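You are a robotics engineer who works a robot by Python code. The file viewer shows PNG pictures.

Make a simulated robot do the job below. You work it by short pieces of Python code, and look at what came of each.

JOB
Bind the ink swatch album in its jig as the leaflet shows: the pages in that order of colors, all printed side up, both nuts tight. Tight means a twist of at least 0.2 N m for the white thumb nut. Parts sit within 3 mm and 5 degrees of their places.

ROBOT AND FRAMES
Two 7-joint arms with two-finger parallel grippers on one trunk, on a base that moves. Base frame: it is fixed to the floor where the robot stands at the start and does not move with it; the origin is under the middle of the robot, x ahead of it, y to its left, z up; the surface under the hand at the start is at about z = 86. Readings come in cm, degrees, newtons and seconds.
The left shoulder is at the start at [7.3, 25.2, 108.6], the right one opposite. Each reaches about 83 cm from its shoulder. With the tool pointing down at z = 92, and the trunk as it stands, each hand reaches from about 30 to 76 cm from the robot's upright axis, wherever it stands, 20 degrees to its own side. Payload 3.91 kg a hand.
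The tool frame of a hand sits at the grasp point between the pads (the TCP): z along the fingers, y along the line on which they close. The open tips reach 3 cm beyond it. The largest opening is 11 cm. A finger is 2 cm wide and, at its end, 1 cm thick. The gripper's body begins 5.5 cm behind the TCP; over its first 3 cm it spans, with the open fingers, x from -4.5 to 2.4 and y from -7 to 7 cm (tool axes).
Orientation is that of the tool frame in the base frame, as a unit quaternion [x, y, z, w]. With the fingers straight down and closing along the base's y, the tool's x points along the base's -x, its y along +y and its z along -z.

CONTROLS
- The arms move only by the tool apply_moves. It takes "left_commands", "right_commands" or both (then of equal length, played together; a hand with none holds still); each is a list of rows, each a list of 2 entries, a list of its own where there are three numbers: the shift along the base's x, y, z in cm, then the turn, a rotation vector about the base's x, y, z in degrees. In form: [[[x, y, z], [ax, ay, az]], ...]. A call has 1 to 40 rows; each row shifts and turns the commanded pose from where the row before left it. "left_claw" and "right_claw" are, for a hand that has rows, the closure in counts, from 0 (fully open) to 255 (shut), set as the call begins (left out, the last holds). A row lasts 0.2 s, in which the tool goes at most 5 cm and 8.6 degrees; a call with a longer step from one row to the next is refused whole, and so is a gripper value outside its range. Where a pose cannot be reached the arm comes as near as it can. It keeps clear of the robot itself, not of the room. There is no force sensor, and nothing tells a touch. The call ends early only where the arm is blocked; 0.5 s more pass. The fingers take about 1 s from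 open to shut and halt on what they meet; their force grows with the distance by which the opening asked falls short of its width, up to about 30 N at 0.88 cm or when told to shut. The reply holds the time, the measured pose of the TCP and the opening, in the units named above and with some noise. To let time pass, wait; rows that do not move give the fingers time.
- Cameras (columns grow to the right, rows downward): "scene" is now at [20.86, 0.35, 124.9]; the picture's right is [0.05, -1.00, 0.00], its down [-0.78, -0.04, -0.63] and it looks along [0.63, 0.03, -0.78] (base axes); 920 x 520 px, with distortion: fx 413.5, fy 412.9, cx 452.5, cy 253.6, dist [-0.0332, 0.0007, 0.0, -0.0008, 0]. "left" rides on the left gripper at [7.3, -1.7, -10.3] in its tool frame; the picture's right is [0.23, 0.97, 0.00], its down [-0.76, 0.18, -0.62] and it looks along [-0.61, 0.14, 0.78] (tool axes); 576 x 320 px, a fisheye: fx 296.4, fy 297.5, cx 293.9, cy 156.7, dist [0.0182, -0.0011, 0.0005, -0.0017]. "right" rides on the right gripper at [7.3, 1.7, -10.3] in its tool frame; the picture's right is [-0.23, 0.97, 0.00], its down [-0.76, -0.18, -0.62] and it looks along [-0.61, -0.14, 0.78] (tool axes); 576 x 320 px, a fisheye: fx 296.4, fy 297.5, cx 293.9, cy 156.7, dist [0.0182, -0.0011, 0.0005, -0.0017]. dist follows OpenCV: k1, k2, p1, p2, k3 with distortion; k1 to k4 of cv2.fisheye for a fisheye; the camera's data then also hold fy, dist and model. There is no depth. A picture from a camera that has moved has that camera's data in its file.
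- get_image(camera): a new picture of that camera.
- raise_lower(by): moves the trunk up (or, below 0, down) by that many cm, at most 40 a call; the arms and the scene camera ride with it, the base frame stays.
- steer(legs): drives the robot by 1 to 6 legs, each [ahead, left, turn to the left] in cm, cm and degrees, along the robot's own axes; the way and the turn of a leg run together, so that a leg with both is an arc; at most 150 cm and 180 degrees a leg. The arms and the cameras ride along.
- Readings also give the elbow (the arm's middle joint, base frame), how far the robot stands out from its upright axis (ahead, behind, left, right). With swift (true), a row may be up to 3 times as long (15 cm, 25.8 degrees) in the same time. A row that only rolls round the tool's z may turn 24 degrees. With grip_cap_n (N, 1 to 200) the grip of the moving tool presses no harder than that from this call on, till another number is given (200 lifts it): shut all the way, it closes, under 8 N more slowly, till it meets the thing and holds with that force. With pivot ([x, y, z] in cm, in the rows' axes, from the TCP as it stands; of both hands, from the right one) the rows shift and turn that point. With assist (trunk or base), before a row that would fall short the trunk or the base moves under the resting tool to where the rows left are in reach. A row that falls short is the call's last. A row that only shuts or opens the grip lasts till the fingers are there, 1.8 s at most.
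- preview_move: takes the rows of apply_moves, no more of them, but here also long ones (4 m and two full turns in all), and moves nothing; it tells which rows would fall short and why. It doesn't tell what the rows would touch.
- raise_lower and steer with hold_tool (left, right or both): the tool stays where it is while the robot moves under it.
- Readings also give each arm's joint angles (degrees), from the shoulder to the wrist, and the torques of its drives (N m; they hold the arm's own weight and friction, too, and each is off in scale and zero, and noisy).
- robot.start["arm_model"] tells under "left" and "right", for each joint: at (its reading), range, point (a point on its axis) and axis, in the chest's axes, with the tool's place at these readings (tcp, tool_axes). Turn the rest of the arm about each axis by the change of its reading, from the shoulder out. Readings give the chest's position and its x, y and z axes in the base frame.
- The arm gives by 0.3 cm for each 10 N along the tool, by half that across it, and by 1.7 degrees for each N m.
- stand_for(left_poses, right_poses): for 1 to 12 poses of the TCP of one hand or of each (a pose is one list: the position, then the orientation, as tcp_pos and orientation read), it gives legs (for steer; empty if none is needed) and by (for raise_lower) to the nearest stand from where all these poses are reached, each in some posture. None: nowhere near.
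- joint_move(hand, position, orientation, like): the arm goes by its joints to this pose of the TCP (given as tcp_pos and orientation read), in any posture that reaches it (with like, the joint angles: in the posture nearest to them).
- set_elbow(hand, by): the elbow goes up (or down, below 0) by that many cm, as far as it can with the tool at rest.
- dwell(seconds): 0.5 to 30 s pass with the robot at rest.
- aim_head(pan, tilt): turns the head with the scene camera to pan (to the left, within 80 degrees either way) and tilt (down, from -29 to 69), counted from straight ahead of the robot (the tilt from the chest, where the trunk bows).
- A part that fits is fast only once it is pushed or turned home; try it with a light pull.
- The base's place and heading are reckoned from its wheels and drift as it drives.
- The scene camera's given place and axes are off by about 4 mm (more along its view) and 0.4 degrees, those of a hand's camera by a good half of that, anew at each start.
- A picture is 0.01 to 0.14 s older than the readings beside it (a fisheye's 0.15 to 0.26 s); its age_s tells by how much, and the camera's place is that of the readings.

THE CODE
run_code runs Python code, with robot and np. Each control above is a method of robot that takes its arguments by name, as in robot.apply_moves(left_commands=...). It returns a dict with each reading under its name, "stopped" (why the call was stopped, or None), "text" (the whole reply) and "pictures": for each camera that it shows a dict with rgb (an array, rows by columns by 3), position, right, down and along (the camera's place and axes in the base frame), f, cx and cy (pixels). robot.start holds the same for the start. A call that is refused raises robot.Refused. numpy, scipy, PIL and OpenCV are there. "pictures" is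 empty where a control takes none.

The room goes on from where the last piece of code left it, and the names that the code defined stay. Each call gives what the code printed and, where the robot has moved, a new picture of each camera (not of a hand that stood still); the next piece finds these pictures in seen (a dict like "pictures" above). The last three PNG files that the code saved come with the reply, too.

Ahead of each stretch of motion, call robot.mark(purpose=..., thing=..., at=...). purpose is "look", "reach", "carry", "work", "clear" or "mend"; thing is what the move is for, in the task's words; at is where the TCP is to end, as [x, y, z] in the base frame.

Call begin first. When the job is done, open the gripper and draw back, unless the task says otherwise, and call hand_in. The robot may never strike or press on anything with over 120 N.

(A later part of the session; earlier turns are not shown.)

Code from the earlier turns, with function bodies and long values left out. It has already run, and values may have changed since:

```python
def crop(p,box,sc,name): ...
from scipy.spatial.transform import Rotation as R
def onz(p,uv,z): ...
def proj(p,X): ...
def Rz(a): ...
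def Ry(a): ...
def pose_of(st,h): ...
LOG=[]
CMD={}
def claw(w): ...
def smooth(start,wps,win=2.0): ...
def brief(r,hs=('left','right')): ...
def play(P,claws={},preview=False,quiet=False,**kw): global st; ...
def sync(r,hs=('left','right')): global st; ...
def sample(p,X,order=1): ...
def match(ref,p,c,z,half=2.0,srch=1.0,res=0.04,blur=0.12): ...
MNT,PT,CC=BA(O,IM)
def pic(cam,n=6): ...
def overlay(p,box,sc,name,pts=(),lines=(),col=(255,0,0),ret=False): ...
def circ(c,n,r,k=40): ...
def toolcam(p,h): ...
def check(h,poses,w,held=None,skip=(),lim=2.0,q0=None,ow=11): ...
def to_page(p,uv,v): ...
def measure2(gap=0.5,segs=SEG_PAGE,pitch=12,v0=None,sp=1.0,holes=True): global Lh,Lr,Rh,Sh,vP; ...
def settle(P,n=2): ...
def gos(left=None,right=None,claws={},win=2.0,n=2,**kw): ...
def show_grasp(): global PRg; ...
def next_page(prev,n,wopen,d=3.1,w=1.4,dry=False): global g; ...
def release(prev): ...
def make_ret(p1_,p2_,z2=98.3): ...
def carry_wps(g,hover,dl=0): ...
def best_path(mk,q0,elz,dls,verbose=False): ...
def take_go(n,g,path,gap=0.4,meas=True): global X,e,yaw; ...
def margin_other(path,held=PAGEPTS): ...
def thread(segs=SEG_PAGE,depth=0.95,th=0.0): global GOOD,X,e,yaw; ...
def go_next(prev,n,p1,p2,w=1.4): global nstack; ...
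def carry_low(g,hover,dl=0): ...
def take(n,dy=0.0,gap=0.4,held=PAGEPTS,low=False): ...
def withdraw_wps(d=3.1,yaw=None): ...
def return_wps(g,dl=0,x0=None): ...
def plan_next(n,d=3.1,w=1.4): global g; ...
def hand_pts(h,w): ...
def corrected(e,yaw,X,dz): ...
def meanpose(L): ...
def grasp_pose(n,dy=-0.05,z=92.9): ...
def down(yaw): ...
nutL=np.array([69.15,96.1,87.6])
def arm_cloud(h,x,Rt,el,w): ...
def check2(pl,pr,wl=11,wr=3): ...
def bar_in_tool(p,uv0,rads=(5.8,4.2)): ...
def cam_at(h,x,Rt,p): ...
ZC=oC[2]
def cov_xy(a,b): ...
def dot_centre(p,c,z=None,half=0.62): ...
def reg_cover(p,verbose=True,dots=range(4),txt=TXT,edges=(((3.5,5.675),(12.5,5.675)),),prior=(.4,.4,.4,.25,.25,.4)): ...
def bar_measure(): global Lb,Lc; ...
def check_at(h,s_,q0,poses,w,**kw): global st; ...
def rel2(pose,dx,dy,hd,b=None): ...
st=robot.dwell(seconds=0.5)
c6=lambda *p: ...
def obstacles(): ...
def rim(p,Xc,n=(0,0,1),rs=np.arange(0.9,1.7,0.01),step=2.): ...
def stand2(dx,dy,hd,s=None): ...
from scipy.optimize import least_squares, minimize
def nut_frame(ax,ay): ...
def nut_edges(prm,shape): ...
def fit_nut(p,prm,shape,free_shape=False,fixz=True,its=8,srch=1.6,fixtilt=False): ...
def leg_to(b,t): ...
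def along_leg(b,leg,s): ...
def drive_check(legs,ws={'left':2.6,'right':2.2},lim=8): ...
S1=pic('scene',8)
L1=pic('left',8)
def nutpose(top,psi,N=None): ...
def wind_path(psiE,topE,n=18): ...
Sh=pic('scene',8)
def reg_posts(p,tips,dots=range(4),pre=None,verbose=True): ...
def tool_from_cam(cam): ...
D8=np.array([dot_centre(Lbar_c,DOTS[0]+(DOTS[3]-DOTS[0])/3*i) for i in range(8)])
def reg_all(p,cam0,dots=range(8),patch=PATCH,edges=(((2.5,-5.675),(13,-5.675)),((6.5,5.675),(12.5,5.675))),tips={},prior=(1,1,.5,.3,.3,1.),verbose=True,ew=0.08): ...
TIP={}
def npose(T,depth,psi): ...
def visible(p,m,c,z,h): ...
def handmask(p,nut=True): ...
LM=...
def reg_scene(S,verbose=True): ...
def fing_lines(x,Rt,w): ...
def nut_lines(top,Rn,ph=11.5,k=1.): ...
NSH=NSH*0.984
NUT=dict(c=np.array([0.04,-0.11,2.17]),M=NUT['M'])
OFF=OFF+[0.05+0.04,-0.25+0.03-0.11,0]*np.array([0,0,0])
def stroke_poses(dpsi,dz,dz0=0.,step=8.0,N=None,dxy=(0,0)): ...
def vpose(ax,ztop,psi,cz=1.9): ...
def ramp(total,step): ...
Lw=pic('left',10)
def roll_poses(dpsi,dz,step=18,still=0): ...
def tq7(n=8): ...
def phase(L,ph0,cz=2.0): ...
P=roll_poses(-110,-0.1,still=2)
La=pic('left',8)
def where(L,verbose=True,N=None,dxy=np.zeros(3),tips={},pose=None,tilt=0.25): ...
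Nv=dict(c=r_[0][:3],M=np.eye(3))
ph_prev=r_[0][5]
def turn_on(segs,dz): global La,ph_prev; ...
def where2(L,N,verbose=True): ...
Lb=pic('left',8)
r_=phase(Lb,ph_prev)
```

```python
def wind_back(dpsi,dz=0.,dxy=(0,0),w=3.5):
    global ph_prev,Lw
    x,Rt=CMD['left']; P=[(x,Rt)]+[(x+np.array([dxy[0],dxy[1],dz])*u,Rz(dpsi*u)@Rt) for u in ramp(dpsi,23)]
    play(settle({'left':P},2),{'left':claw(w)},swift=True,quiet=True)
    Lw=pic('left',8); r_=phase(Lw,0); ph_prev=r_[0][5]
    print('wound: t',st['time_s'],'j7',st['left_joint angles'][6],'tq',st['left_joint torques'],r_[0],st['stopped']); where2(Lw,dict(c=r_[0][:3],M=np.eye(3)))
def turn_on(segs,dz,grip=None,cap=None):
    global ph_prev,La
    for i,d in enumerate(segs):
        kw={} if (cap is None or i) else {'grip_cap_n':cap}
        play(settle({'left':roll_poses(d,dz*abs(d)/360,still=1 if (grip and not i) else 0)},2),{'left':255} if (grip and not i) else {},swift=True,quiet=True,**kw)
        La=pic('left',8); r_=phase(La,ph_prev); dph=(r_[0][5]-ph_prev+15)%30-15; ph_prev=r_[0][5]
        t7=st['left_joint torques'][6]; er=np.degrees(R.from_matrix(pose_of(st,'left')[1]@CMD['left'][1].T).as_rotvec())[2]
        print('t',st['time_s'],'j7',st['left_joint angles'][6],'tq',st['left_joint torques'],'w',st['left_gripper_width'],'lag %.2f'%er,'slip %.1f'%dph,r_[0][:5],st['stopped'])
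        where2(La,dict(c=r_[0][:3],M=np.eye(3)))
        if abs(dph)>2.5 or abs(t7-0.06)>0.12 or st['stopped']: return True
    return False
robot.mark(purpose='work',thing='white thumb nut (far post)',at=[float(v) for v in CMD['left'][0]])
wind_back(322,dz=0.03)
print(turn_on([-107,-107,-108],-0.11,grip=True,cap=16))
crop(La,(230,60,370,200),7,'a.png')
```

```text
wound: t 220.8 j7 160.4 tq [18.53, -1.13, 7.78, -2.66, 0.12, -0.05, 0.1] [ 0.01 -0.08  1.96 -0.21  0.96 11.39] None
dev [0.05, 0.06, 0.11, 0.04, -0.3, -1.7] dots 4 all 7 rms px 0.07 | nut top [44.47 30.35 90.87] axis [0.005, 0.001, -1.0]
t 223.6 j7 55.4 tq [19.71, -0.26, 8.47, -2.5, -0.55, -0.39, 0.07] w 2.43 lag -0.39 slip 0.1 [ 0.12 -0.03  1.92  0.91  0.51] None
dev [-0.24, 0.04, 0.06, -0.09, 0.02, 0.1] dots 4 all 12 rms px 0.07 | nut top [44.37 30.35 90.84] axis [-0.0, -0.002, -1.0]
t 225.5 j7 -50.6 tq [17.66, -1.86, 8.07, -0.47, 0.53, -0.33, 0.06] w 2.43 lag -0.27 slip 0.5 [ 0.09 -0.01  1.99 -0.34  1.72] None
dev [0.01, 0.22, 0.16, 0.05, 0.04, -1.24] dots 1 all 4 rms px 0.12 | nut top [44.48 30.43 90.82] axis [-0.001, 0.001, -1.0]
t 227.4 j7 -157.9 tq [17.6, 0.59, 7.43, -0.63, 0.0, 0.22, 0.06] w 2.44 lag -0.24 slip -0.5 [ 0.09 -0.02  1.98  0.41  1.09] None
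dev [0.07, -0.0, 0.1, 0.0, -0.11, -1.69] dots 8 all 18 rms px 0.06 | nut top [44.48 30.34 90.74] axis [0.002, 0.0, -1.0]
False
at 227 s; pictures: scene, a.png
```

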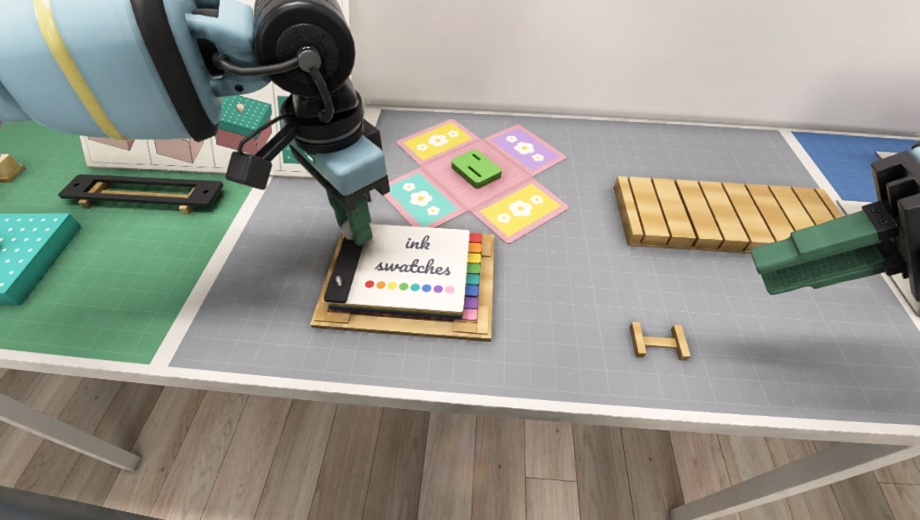

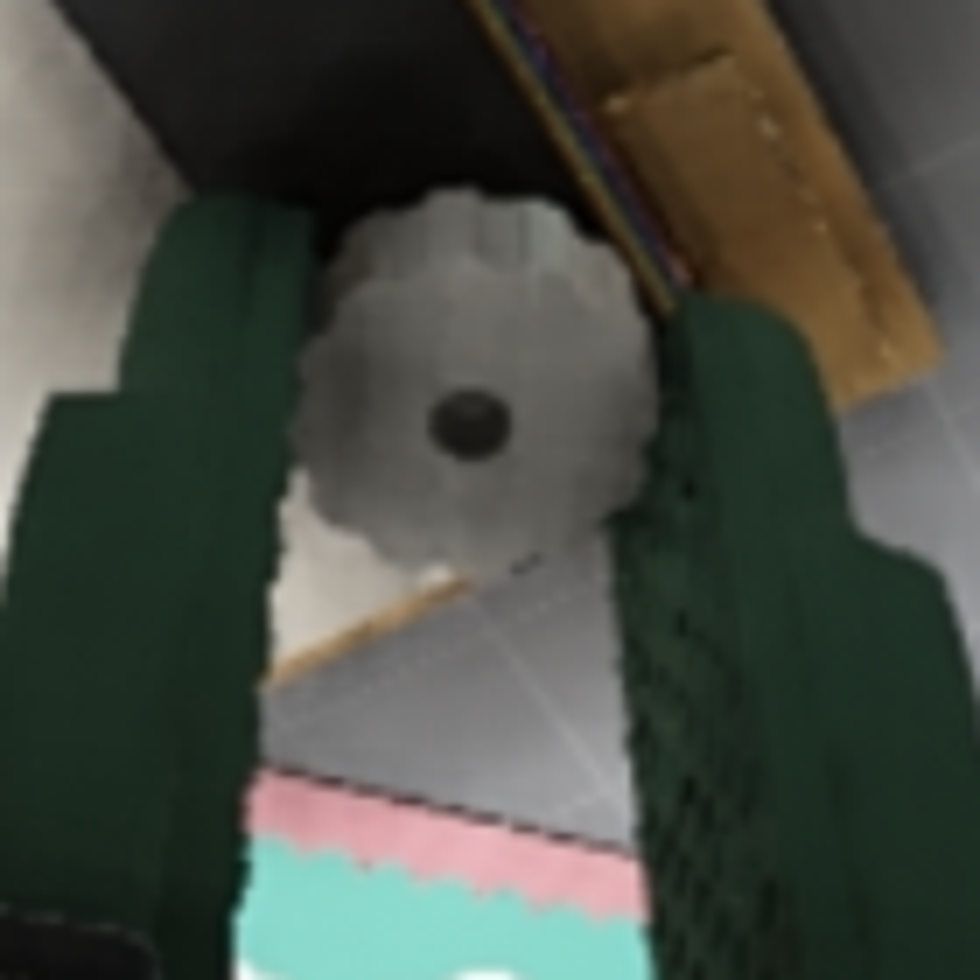

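```python
robot.mark(purpose='work',thing='white thumb nut (far post)',at=[float(v) for v in CMD['left'][0]])
wind_back(322,dz=-0.03,dxy=(-0.03,0.04))
print(turn_on([-107,-107,-108],-0.15,grip=True,cap=16))
crop(La,(230,60,370,200),7,'a.png')
```

```text
wound: t 231.4 j7 160.9 tq [19.09, -0.85, 8.03, -1.88, 0.12, 0.02, 0.02] [ 0.06 -0.1   1.83  0.02  1.49  3.33] None
dev [0.1, -0.05, 0.03, -0.02, -0.29, 0.1] dots 4 all 7 rms px 0.06 | nut top [44.47 30.32 90.79] axis [0.005, -0.0, -1.0]
t 234.2 j7 55.5 tq [18.27, -0.62, 7.69, -1.88, -0.23, -0.35, 0.12] w 2.4 lag -0.27 slip 0.4 [ 0.05 -0.02  1.9  -0.25  1.29] None
dev [-0.14, 0.01, 0.13, -0.04, 0.03, 0.31] dots 4 all 12 rms px 0.07 | nut top [44.37 30.36 90.78] axis [-0.0, -0.001, -1.0]
t 236.5 j7 -50.7 tq [17.63, -1.49, 8.07, -1.12, 0.18, -0.52, 0.02] w 2.4 lag -0.27 slip -0.8 [ 0.02 -0.    1.98 -0.69  1.62] None
dev [0.02, 0.13, 0.19, -0.0, 0.06, -1.78] dots 1 all 4 rms px 0.10 | nut top [44.48 30.44 90.72] axis [-0.001, -0.0, -1.0]
t 238.3 j7 -157.8 tq [17.48, -0.26, 7.71, -0.53, 0.19, -0.22, 0.04] w 2.4 lag -0.24 slip 0.0 [ 0.04 -0.01  1.95 -0.34  0.79] None
dev [0.07, -0.01, 0.14, -0.03, -0.12, -1.29] dots 8 all 18 rms px 0.06 | nut top [44.49 30.34 90.66] axis [0.002, -0.001, -1.0]
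False
at 238 s; pictures: scene, a.png
```

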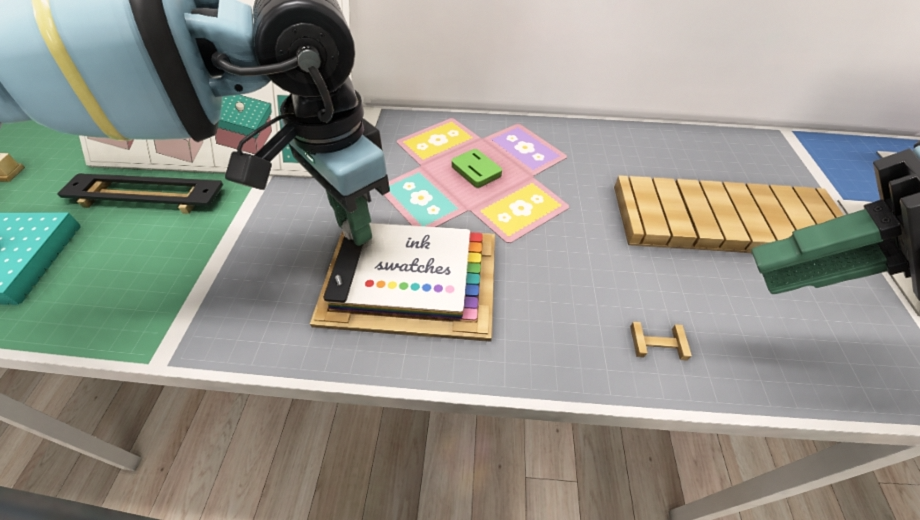

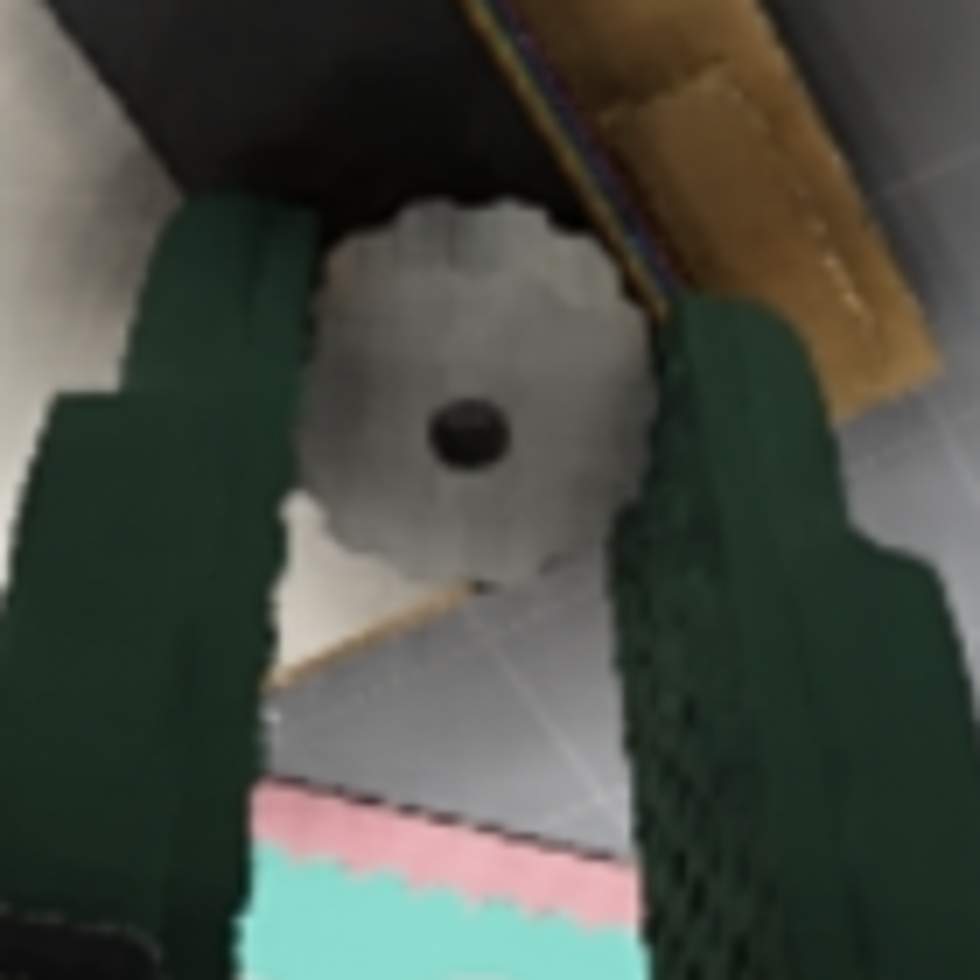

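```python
robot.mark(purpose='work',thing='white thumb nut (far post)',at=[float(v) for v in CMD['left'][0]])
wind_back(322,dz=0.13,dxy=(0.0,0.0))
print(turn_on([-161,-161],-0.12,grip=True,cap=16))
crop(La,(230,60,370,200),7,'a.png')
```

```text
wound: t 242.3 j7 160.9 tq [18.5, -1.15, 8.22, -2.34, 0.11, -0.01, 0.02] [-0.02 -0.04  1.9  -0.36 -0.04 25.66] None
dev [0.05, 0.01, 0.02, 0.04, -0.13, 0.31] dots 4 all 6 rms px 0.04 | nut top [44.48 30.32 90.71] axis [0.002, 0.001, -1.0]
t 245.7 j7 2.8 tq [19.06, -0.74, 8.37, -0.68, 0.44, -0.1, 0.06] w 2.44 lag 0.08 slip 0.0 [-0.01 -0.02  1.85 -0.06  0.51] None
dev [-0.07, 0.03, 0.02, 0.15, -0.19, -1.45] dots 8 all 17 rms px 0.07 | nut top [44.4  30.39 90.7 ] axis [0.003, 0.003, -1.0]
t 248.2 j7 -157.5 tq [18.79, -0.11, 8.5, -0.65, 0.09, 0.04, -0.18] w 2.43 lag 0.12 slip 5.2 [ 0.03 -0.    1.88 -1.44 -0.25] None
dev [0.06, 0.0, 0.05, 0.0, -0.08, -0.9] dots 8 all 18 rms px 0.06 | nut top [44.5  30.36 90.65] axis [0.001, -0.0, -1.0]
True
at 248 s; pictures: scene, a.png
```

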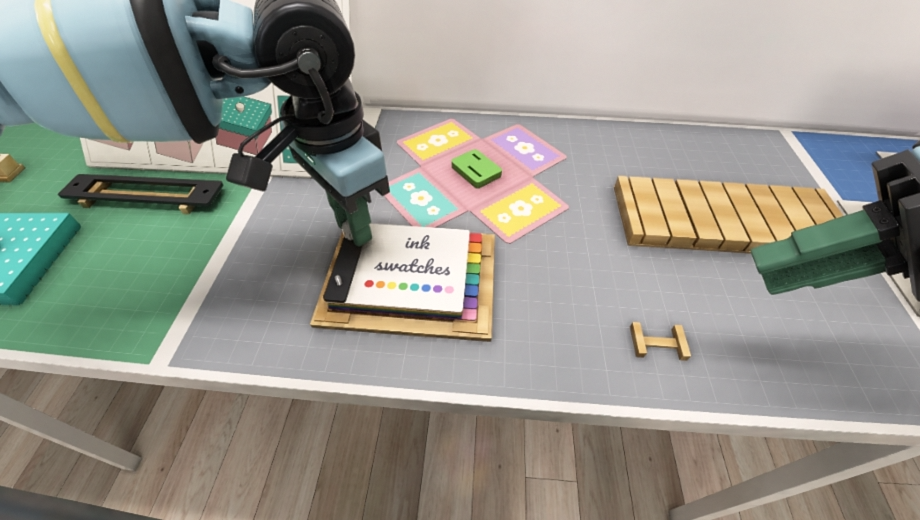

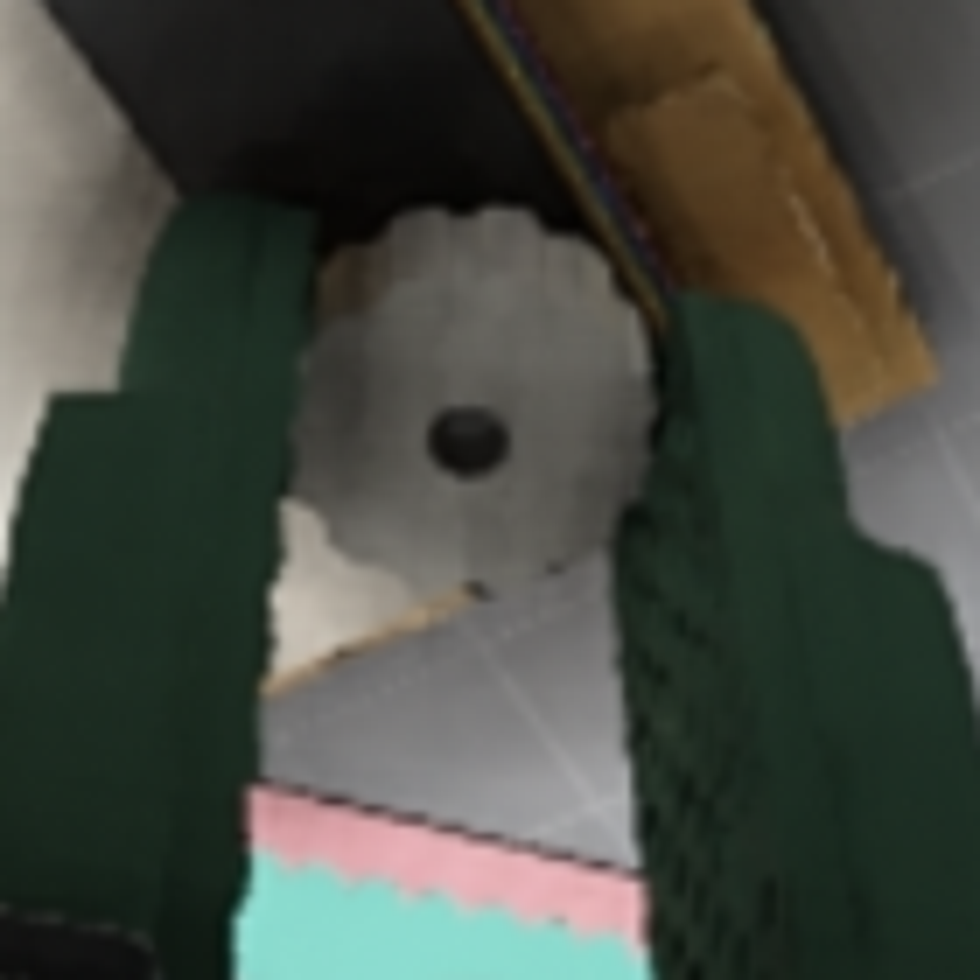

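```python
robot.mark(purpose='work',thing='white thumb nut (far post)',at=[float(v) for v in CMD['left'][0]])
play(settle({'left':roll_poses(-10,0,step=3,still=1)},2),{'left':255},grip_cap_n=26)
La=pic('left',8); r_=phase(La,ph_prev); print('slip',(r_[0][5]-ph_prev+15)%30-15,r_[0]); ph_prev=r_[0][5]; _=where(La,N=dict(c=r_[0][:3],M=np.eye(3)))
print([l['left_joint torques'][6] for l in LOG[-22:]])
```

```text
t 249.9 stopped None base [-7.25, 13.16, 1.0] chest [-1.5, 12.93, 109.74]
  left [44.32 30.52 92.65] w 2.41 err [-0.22  0.05 -0.15] [0.   0.   0.35] 
    q [130.5, 37.1, -98.0, 101.3, -82.8, 86.3, -167.2] tq [18.54, -0.62, 8.42, 0.49, 0.53, 0.11, -0.28] elb [27.59, 56.27, 113.1]
   ["left joints allow a turn about the tool's z of: [0.0, -350.0]"]
slip -4.314348957519236 [-0.   -0.    1.92 -0.03  1.25 26.61]
dev [0.05, -0.02, 0.04, -0.06, -0.1, 1.1] dots 8 all 17 rms px 0.05 | nut top [44.51 30.31 90.6 ] axis [0.002, -0.001, -1.0]
[0.06, 0.05, 0.07, 0.07, 0.06, 0.11, 0.03, 0.05, 0.05, 0.02, 0.1, 0.07, 0.06, 0.06, 0.02, 0.12, 0.02, 0.04, 0.02, 0.06, -0.18, -0.28]
at 250 s; pictures: scene, left
```

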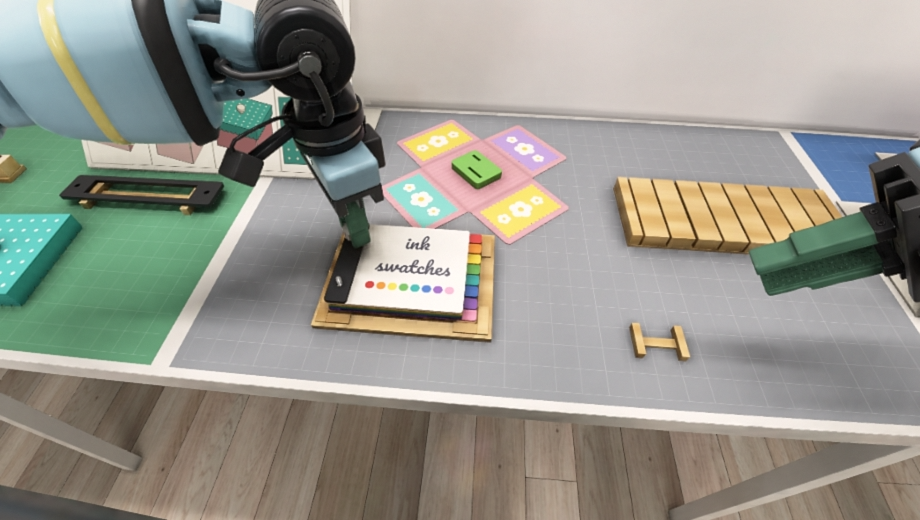

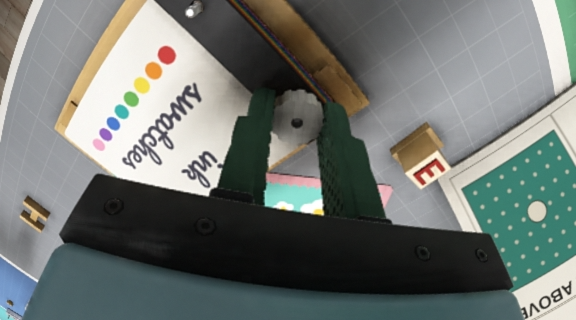

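```python
for uv in [(468,67),(465,155),(524,108),(505,136),(529,165),(540,42),(551,107)]:
    print(uv,onz(L1,np.array(uv,float),0.))
print('nutL',nutL,onz(S1 if False else Sh,np.array([48,102.]),87.6))
crop(L1,(420,0,576,260),4,'a.png'); crop(Sh,(0,60,160,220),6,'b.png')
print(len(CC), [ (k if isinstance(CC,dict) else i) for i,k in enumerate(CC)])
print({k:(v[0].round(1).tolist(),v[2].round(1).tolist()) for k,v in obstacles().items() if 'L' in k})
```

```text
(468, 67) [-11.52 118.98  -0.  ]
(465, 155) [  2.91 168.4    0.  ]
(524, 108) [-37.9  158.17   0.  ]
(505, 136) [-23.2  170.09   0.  ]
(529, 165) [-38.49 205.62   0.  ]
(540, 42) [-54.19 125.5    0.  ]
(551, 107) [-57.31 168.17   0.  ]
nutL [69.15 96.1  87.6 ] [68.34 95.72 87.6 ]
12 ['P0', 'P1', 'P2', 'P3', 'P4', 'P6', 'PL', 'PL4', 'PL5', 'PR', 'PR4', 'PR6']
{'leafletL': ([64.3, 56.7, 99.1], [0.2, 21.2, 15.2]), 'leafletLback': ([68.6, 57.0, 93.2], [6.0, 21.2, 7.0])}
at 250 s; pictures: a.png, b.png
```

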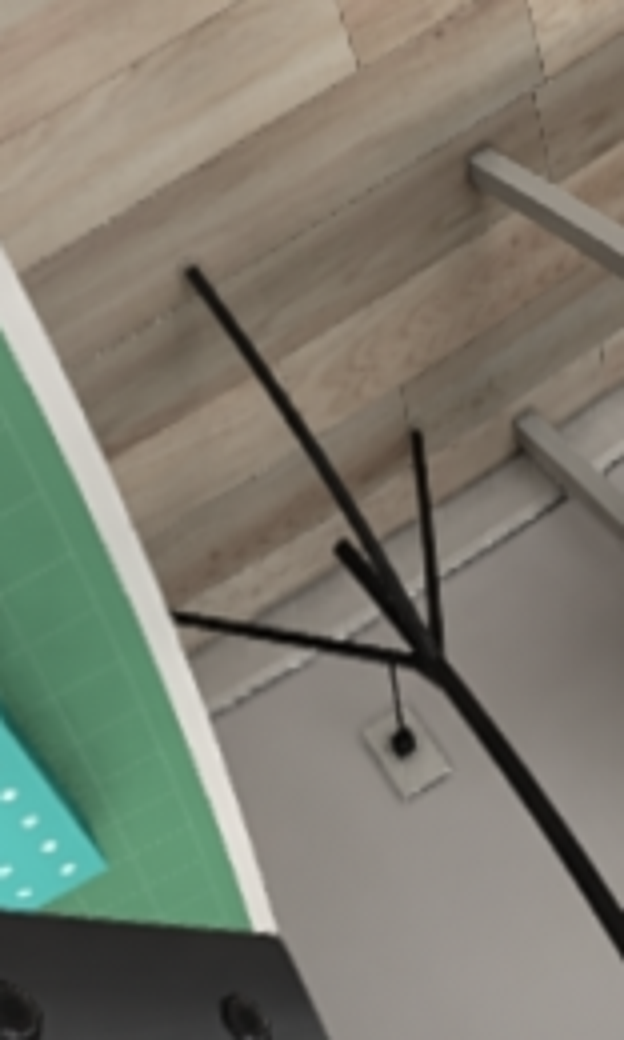

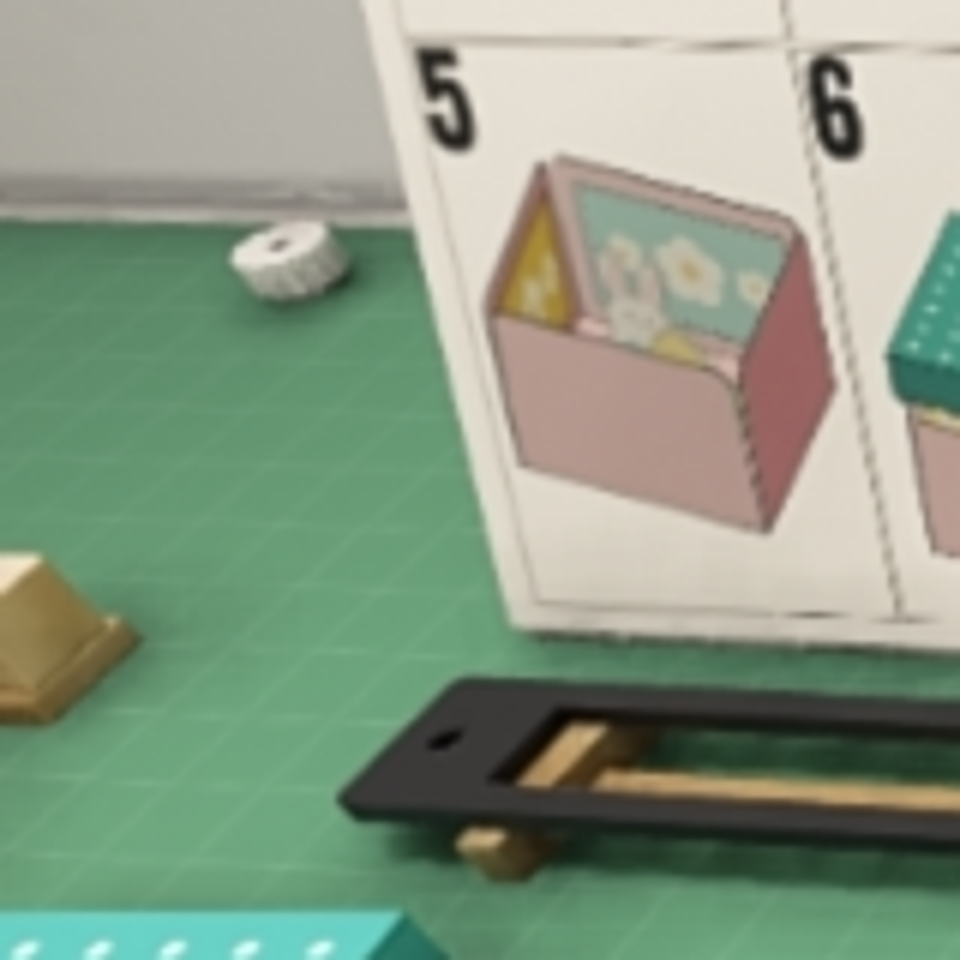

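```python
for k,p in CC.items(): print(k,p['rgb'].shape,p['position'].round(0),np.round(p['along'],2))
ks=[k for k,p in CC.items() if p['rgb'].shape[1]>600 and p['along'][1]>0.25]; print(ks)
for n,k in zip('abc',ks): crop(CC[k],(0,0,920,520),1.3,n+'.png')
```

```text
P0 (520, 920, 3) [ 21.   0. 125.] [ 0.63  0.03 -0.78]
P1 (520, 920, 3) [ 19.  -6. 127.] [ 0.58 -0.58 -0.58]
P2 (520, 920, 3) [ 20.   6. 127.] [ 0.56  0.56 -0.62]
P3 (520, 920, 3) [ 21.   1. 125.] [ 0.64  0.09 -0.77]
P4 (520, 920, 3) [  7.   1. 125.] [ 0.63  0.09 -0.77]
P6 (520, 920, 3) [  7.   1. 125.] [ 0.63  0.09 -0.77]
PL (320, 576, 3) [ 40.   8. 130.] [ 0.61  0.14 -0.78]
PL4 (320, 576, 3) [ 25.   8. 130.] [ 0.61  0.14 -0.78]
PL5 (320, 576, 3) [ 42.  27. 112.] [-0.16  0.33 -0.93]
PR (320, 576, 3) [ 32. -17. 124.] [ 0.61 -0.14 -0.78]
PR4 (320, 576, 3) [ 18. -16. 124.] [ 0.61 -0.14 -0.78]
PR6 (320, 576, 3) [ 33. -19. 103.] [ 0.76  0.2  -0.61]
['P2']
at 250 s; pictures: a.png
```

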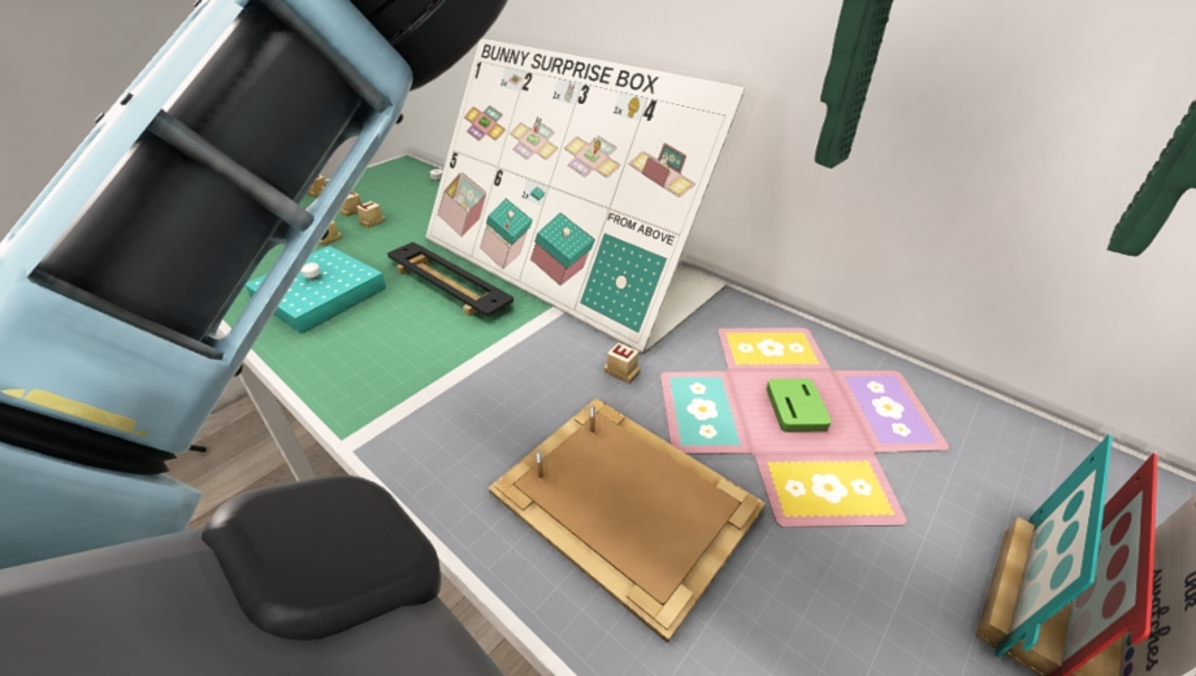

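```python
x,Rt=CMD['left']; RnL=Rz(3.6)@Ry(-10)@down(0)
SL=(5.5,60,2.0); carL=(np.array([40.,46.5,102]),down(0))
P=[(x,Rt)]+smooth(CMD['left'],[(x+[0,0,3.5],Rt,2.0),(x+[-0.8,3,7.5],Rz(10)@Rt,3.5),(carL[0],carL[1],4.)],1.5)
tr=check('left',P,3.7,skip=('t1',))
keep=dict(CMD); keep_st=st
CMD['left']=carL; st=dict(st); st['left_elbow']=tr[-1][2]
leg=leg_to(st['robot x, y, heading'],SL); print(leg); drive_check([leg],ws={'left':3.7,'right':2.2},lim=10)
CMD.update(keep); st=keep_st
c=rel2(carL,*SL); gL=nutL-RnL@[0,0,2.05]; print(c[0],gL)
P2=smooth(c,[(gL-RnL@[0,0,9]+[-2,0,0],RnL),(gL-RnL@[0,0,4.5],RnL),(gL,RnL)],1.5)
t=check_at('left',stand2(*SL),tr[-1][0],P2,3.7,lim=5); print(t[-1][2])
```

```text
rows 12 near: {('fing', 'stack'): (0.7, 0.0)}
  q end [ 143.   61.  -97.  107.  -76.   99. -134.] min|j6| 87 maxerr 0.00
[14.0, 46.5, 1.0]
end [ 5.5 60.   2. ] {('right', 'stack'): (7.9, 0.75), ('right', 'jig'): (9.7, 0.5), ('right', 't1'): (7.2, 0.8), ('right', 'stamp'): (7.5, 0.9), ('right', 'leafletL'): (10.0, 1.0), ('right', 'leafletLback'): (9.1, 1.0)}
[ 52.16  94.16 102.  ] [68.79 96.08 89.62]
rows 9 near: {('body', 'wall'): (1.03, 9.0), ('flange', 'wall'): (2.78, 9.0), ('wrist', 'wall'): (2.91, 9.0), ('fing', 'wall'): (3.0, 9.0), ('fing', 'table'): (0.39, 9.0)}
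  q end [ 127.   45. -102.   75.  -89.   76. -148.] min|j6| 76 maxerr 0.00
[ 36.95 107.31 110.98]
at 250 s; pictures: none, as the robot has not moved
```

```python
robot.mark(purpose='clear',thing='white thumb nut (far post)',at=[float(v) for v in carL[0]])
play({'left':P},{'left':claw(3.7)})
S2=pic('scene',10); crop(S2,(295,200,505,350),5,'a.png')
s2=reg_scene(S2); overlay(s2,(330,205,385,295),10,'b.png',lines=[circ([44.44,30.37,90.62],(0,0,1),1.32),circ([44.44,30.37,90.62],(0,0,1),0.25),circ(TIP['t0'],(0,0,1),0.2)])
```

```text
t 252.9 stopped None base [-7.25, 13.16, 1.0] chest [-1.39, 13.04, 109.39]
  left [ 39.88  46.51 101.7 ] w 3.69 err [-0.12  0.01 -0.3 ] [ 0.23 -0.11 -0.23] 
    q [144.1, 61.2, -97.6, 108.0, -75.7, 98.7, -134.1] tq [15.38, -3.83, 7.96, -1.33, 0.04, 0.04, 0.07] elb [16.66, 66.06, 115.13]
   ["left joints allow a turn about the tool's z of: [40.0, -310.0]"]
scene reg [0.29, -0.04, -0.17, -0.04, 0.12, -0.07] 11 rms 0.04
at 253 s; pictures: scene, left, a.png, b.png
```

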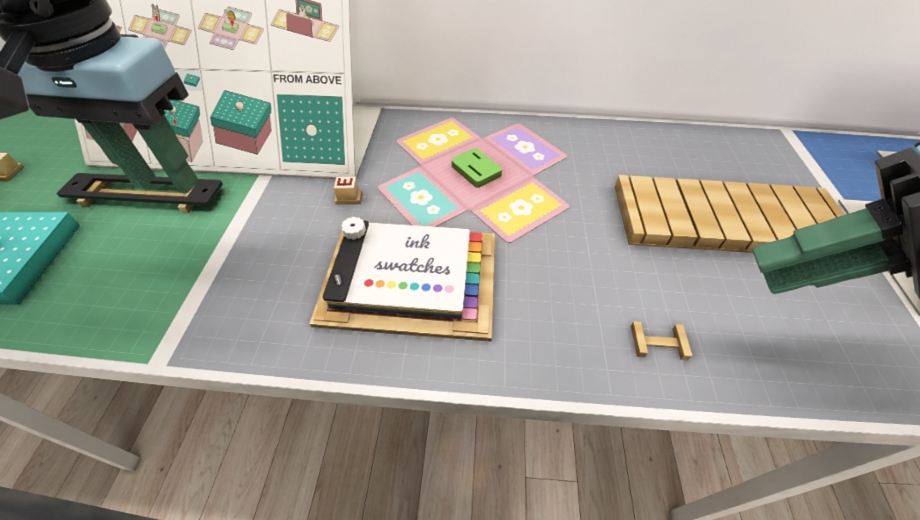

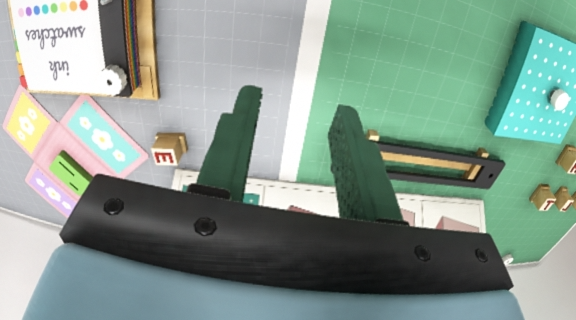

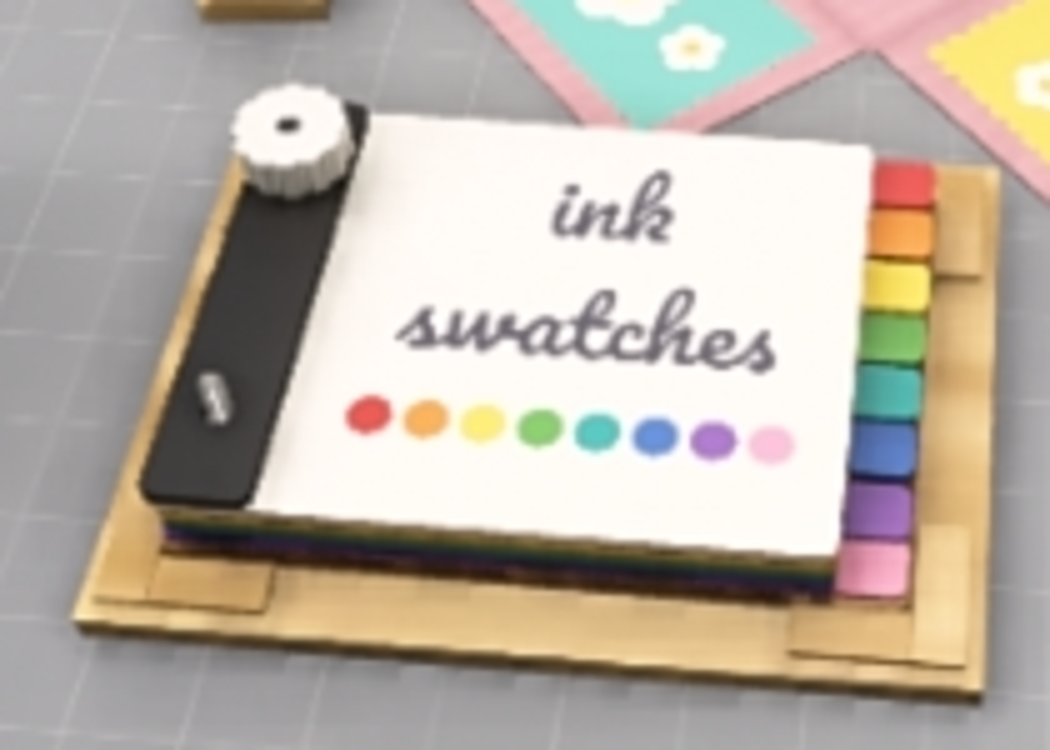

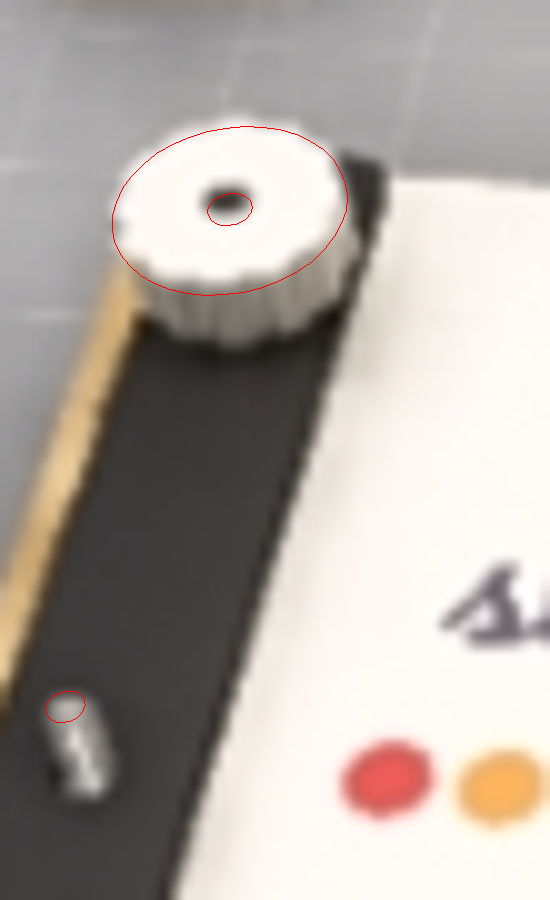

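```python
def drive(legs):
    keepC=dict(CMD); bprev=st['robot x, y, heading']; r=robot.steer(legs=legs); sync(r); LOG.append({k:v for k,v in r.items() if k!='pictures'}); brief(r,['left','right'])
    for h in CMD:
        m=pose_of(r,h); c=rel2(keepC[h],*r['robot x, y, heading'],b=bprev); print(h,'carried cmd',c[0],'read',m[0]); CMD[h]=c
    return r
robot.mark(purpose='reach',thing='white thumb nut (at the back left)',at=[float(v) for v in gL])
r=drive([leg])
S3=pic('scene',10); L3=pic('left',8)
overlay(S3,(0,0,920,520),1.4,'a.png',pts=np.array([nutL,[44.44,30.37,90.75]]))
overlay(L3,(0,0,576,320),2,'b.png',pts=np.array([nutL]))
```

```text
t 257.6 stopped None base [5.38, 58.48, 2.4] chest [11.43, 58.64, 109.35]
  left [ 51.89  92.96 101.67] w 3.69 err [0. 0. 0.] [0. 0. 0.] 
    q [144.1, 61.1, -97.6, 107.9, -75.6, 98.8, -134.2] tq [15.1, -3.55, 8.06, -1.24, 0.07, -0.03, 0.08] elb [28.74, 112.48, 115.45]
  right [ 50.61  37.01 100.61] w 2.19 err [0. 0. 0.] [0. 0. 0.] 
    q [168.4, 68.0, -137.2, 117.6, -33.7, 52.4, 25.5] tq [10.24, -6.94, 8.21, -1.23, 0.64, -0.3, 0.13] elb [26.88, 3.87, 117.25]
left carried cmd [ 51.8   92.96 102.  ] read [ 51.89  92.96 101.67]
right carried cmd [ 50.69  37.02 100.59] read [ 50.61  37.01 100.61]
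at 258 s; pictures: scene, right, left, a.png, b.png
```

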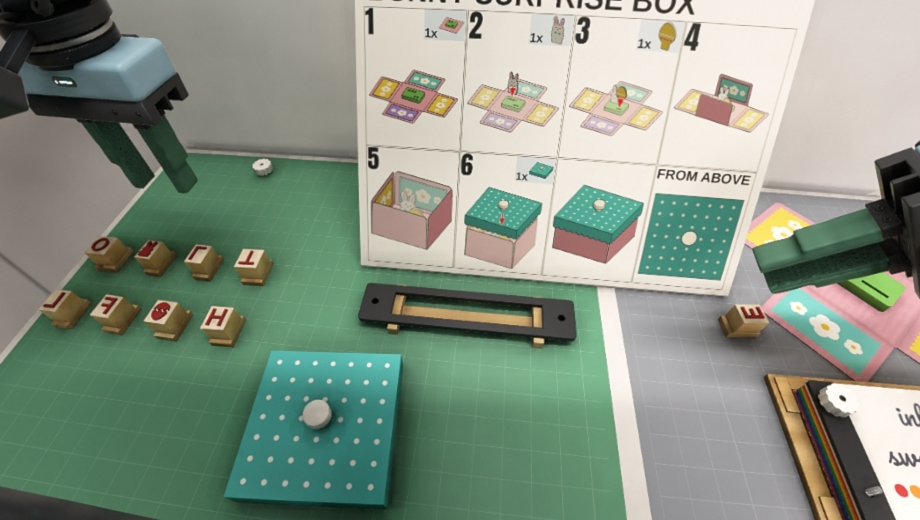

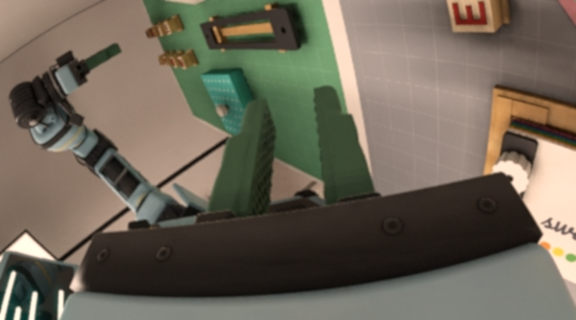

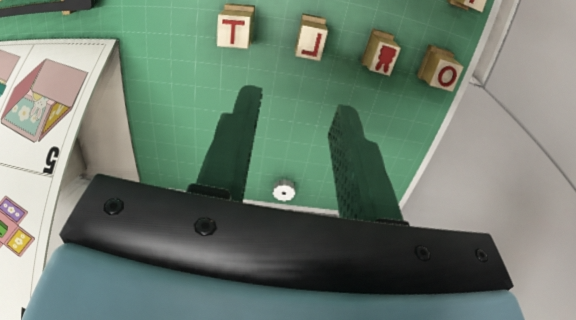

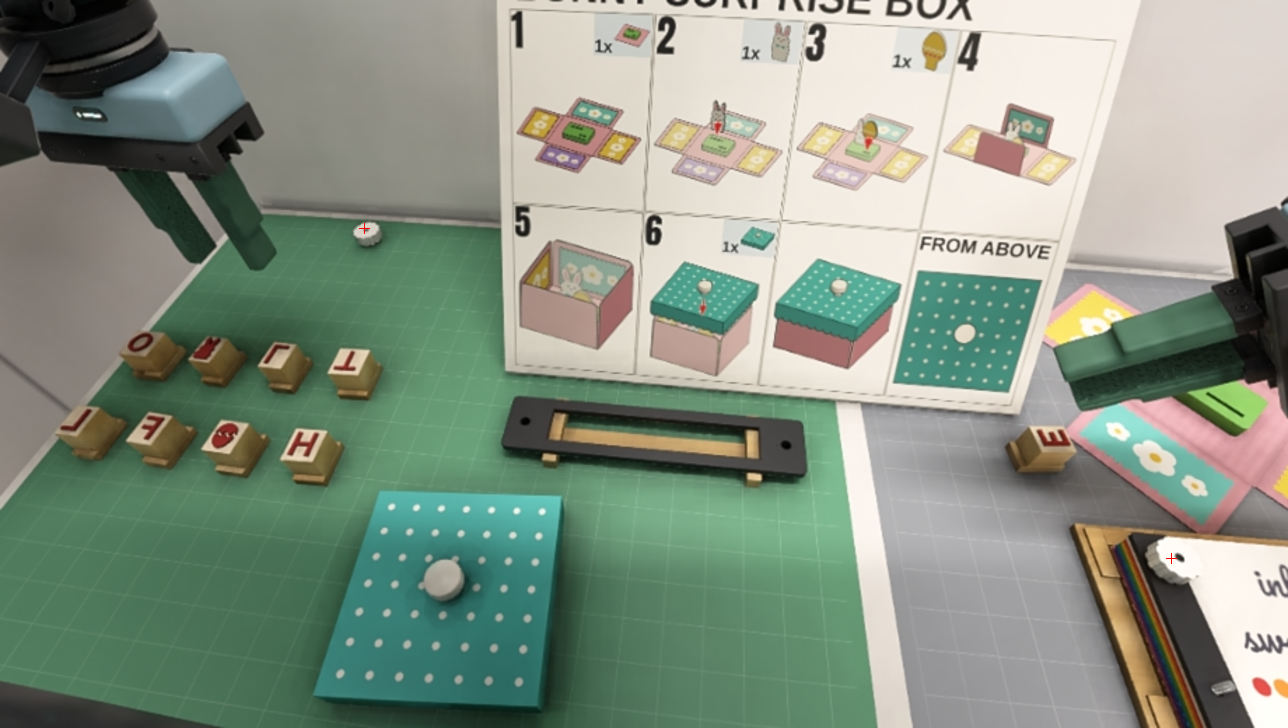

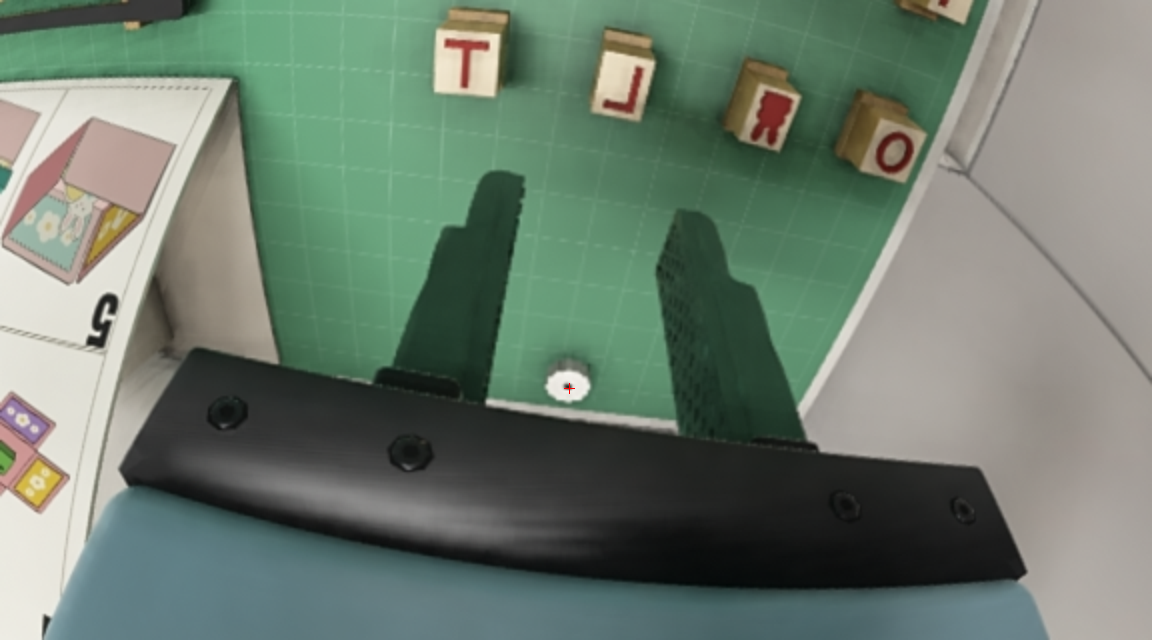

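```python
crop(L3,(254,170,314,220),16,'a.png'); crop(S3,(232,140,292,190),16,'b.png'); crop(L3,(440,40,576,240),5,'c.png')
```

```text
at 258 s; pictures: a.png, b.png, c.png
```

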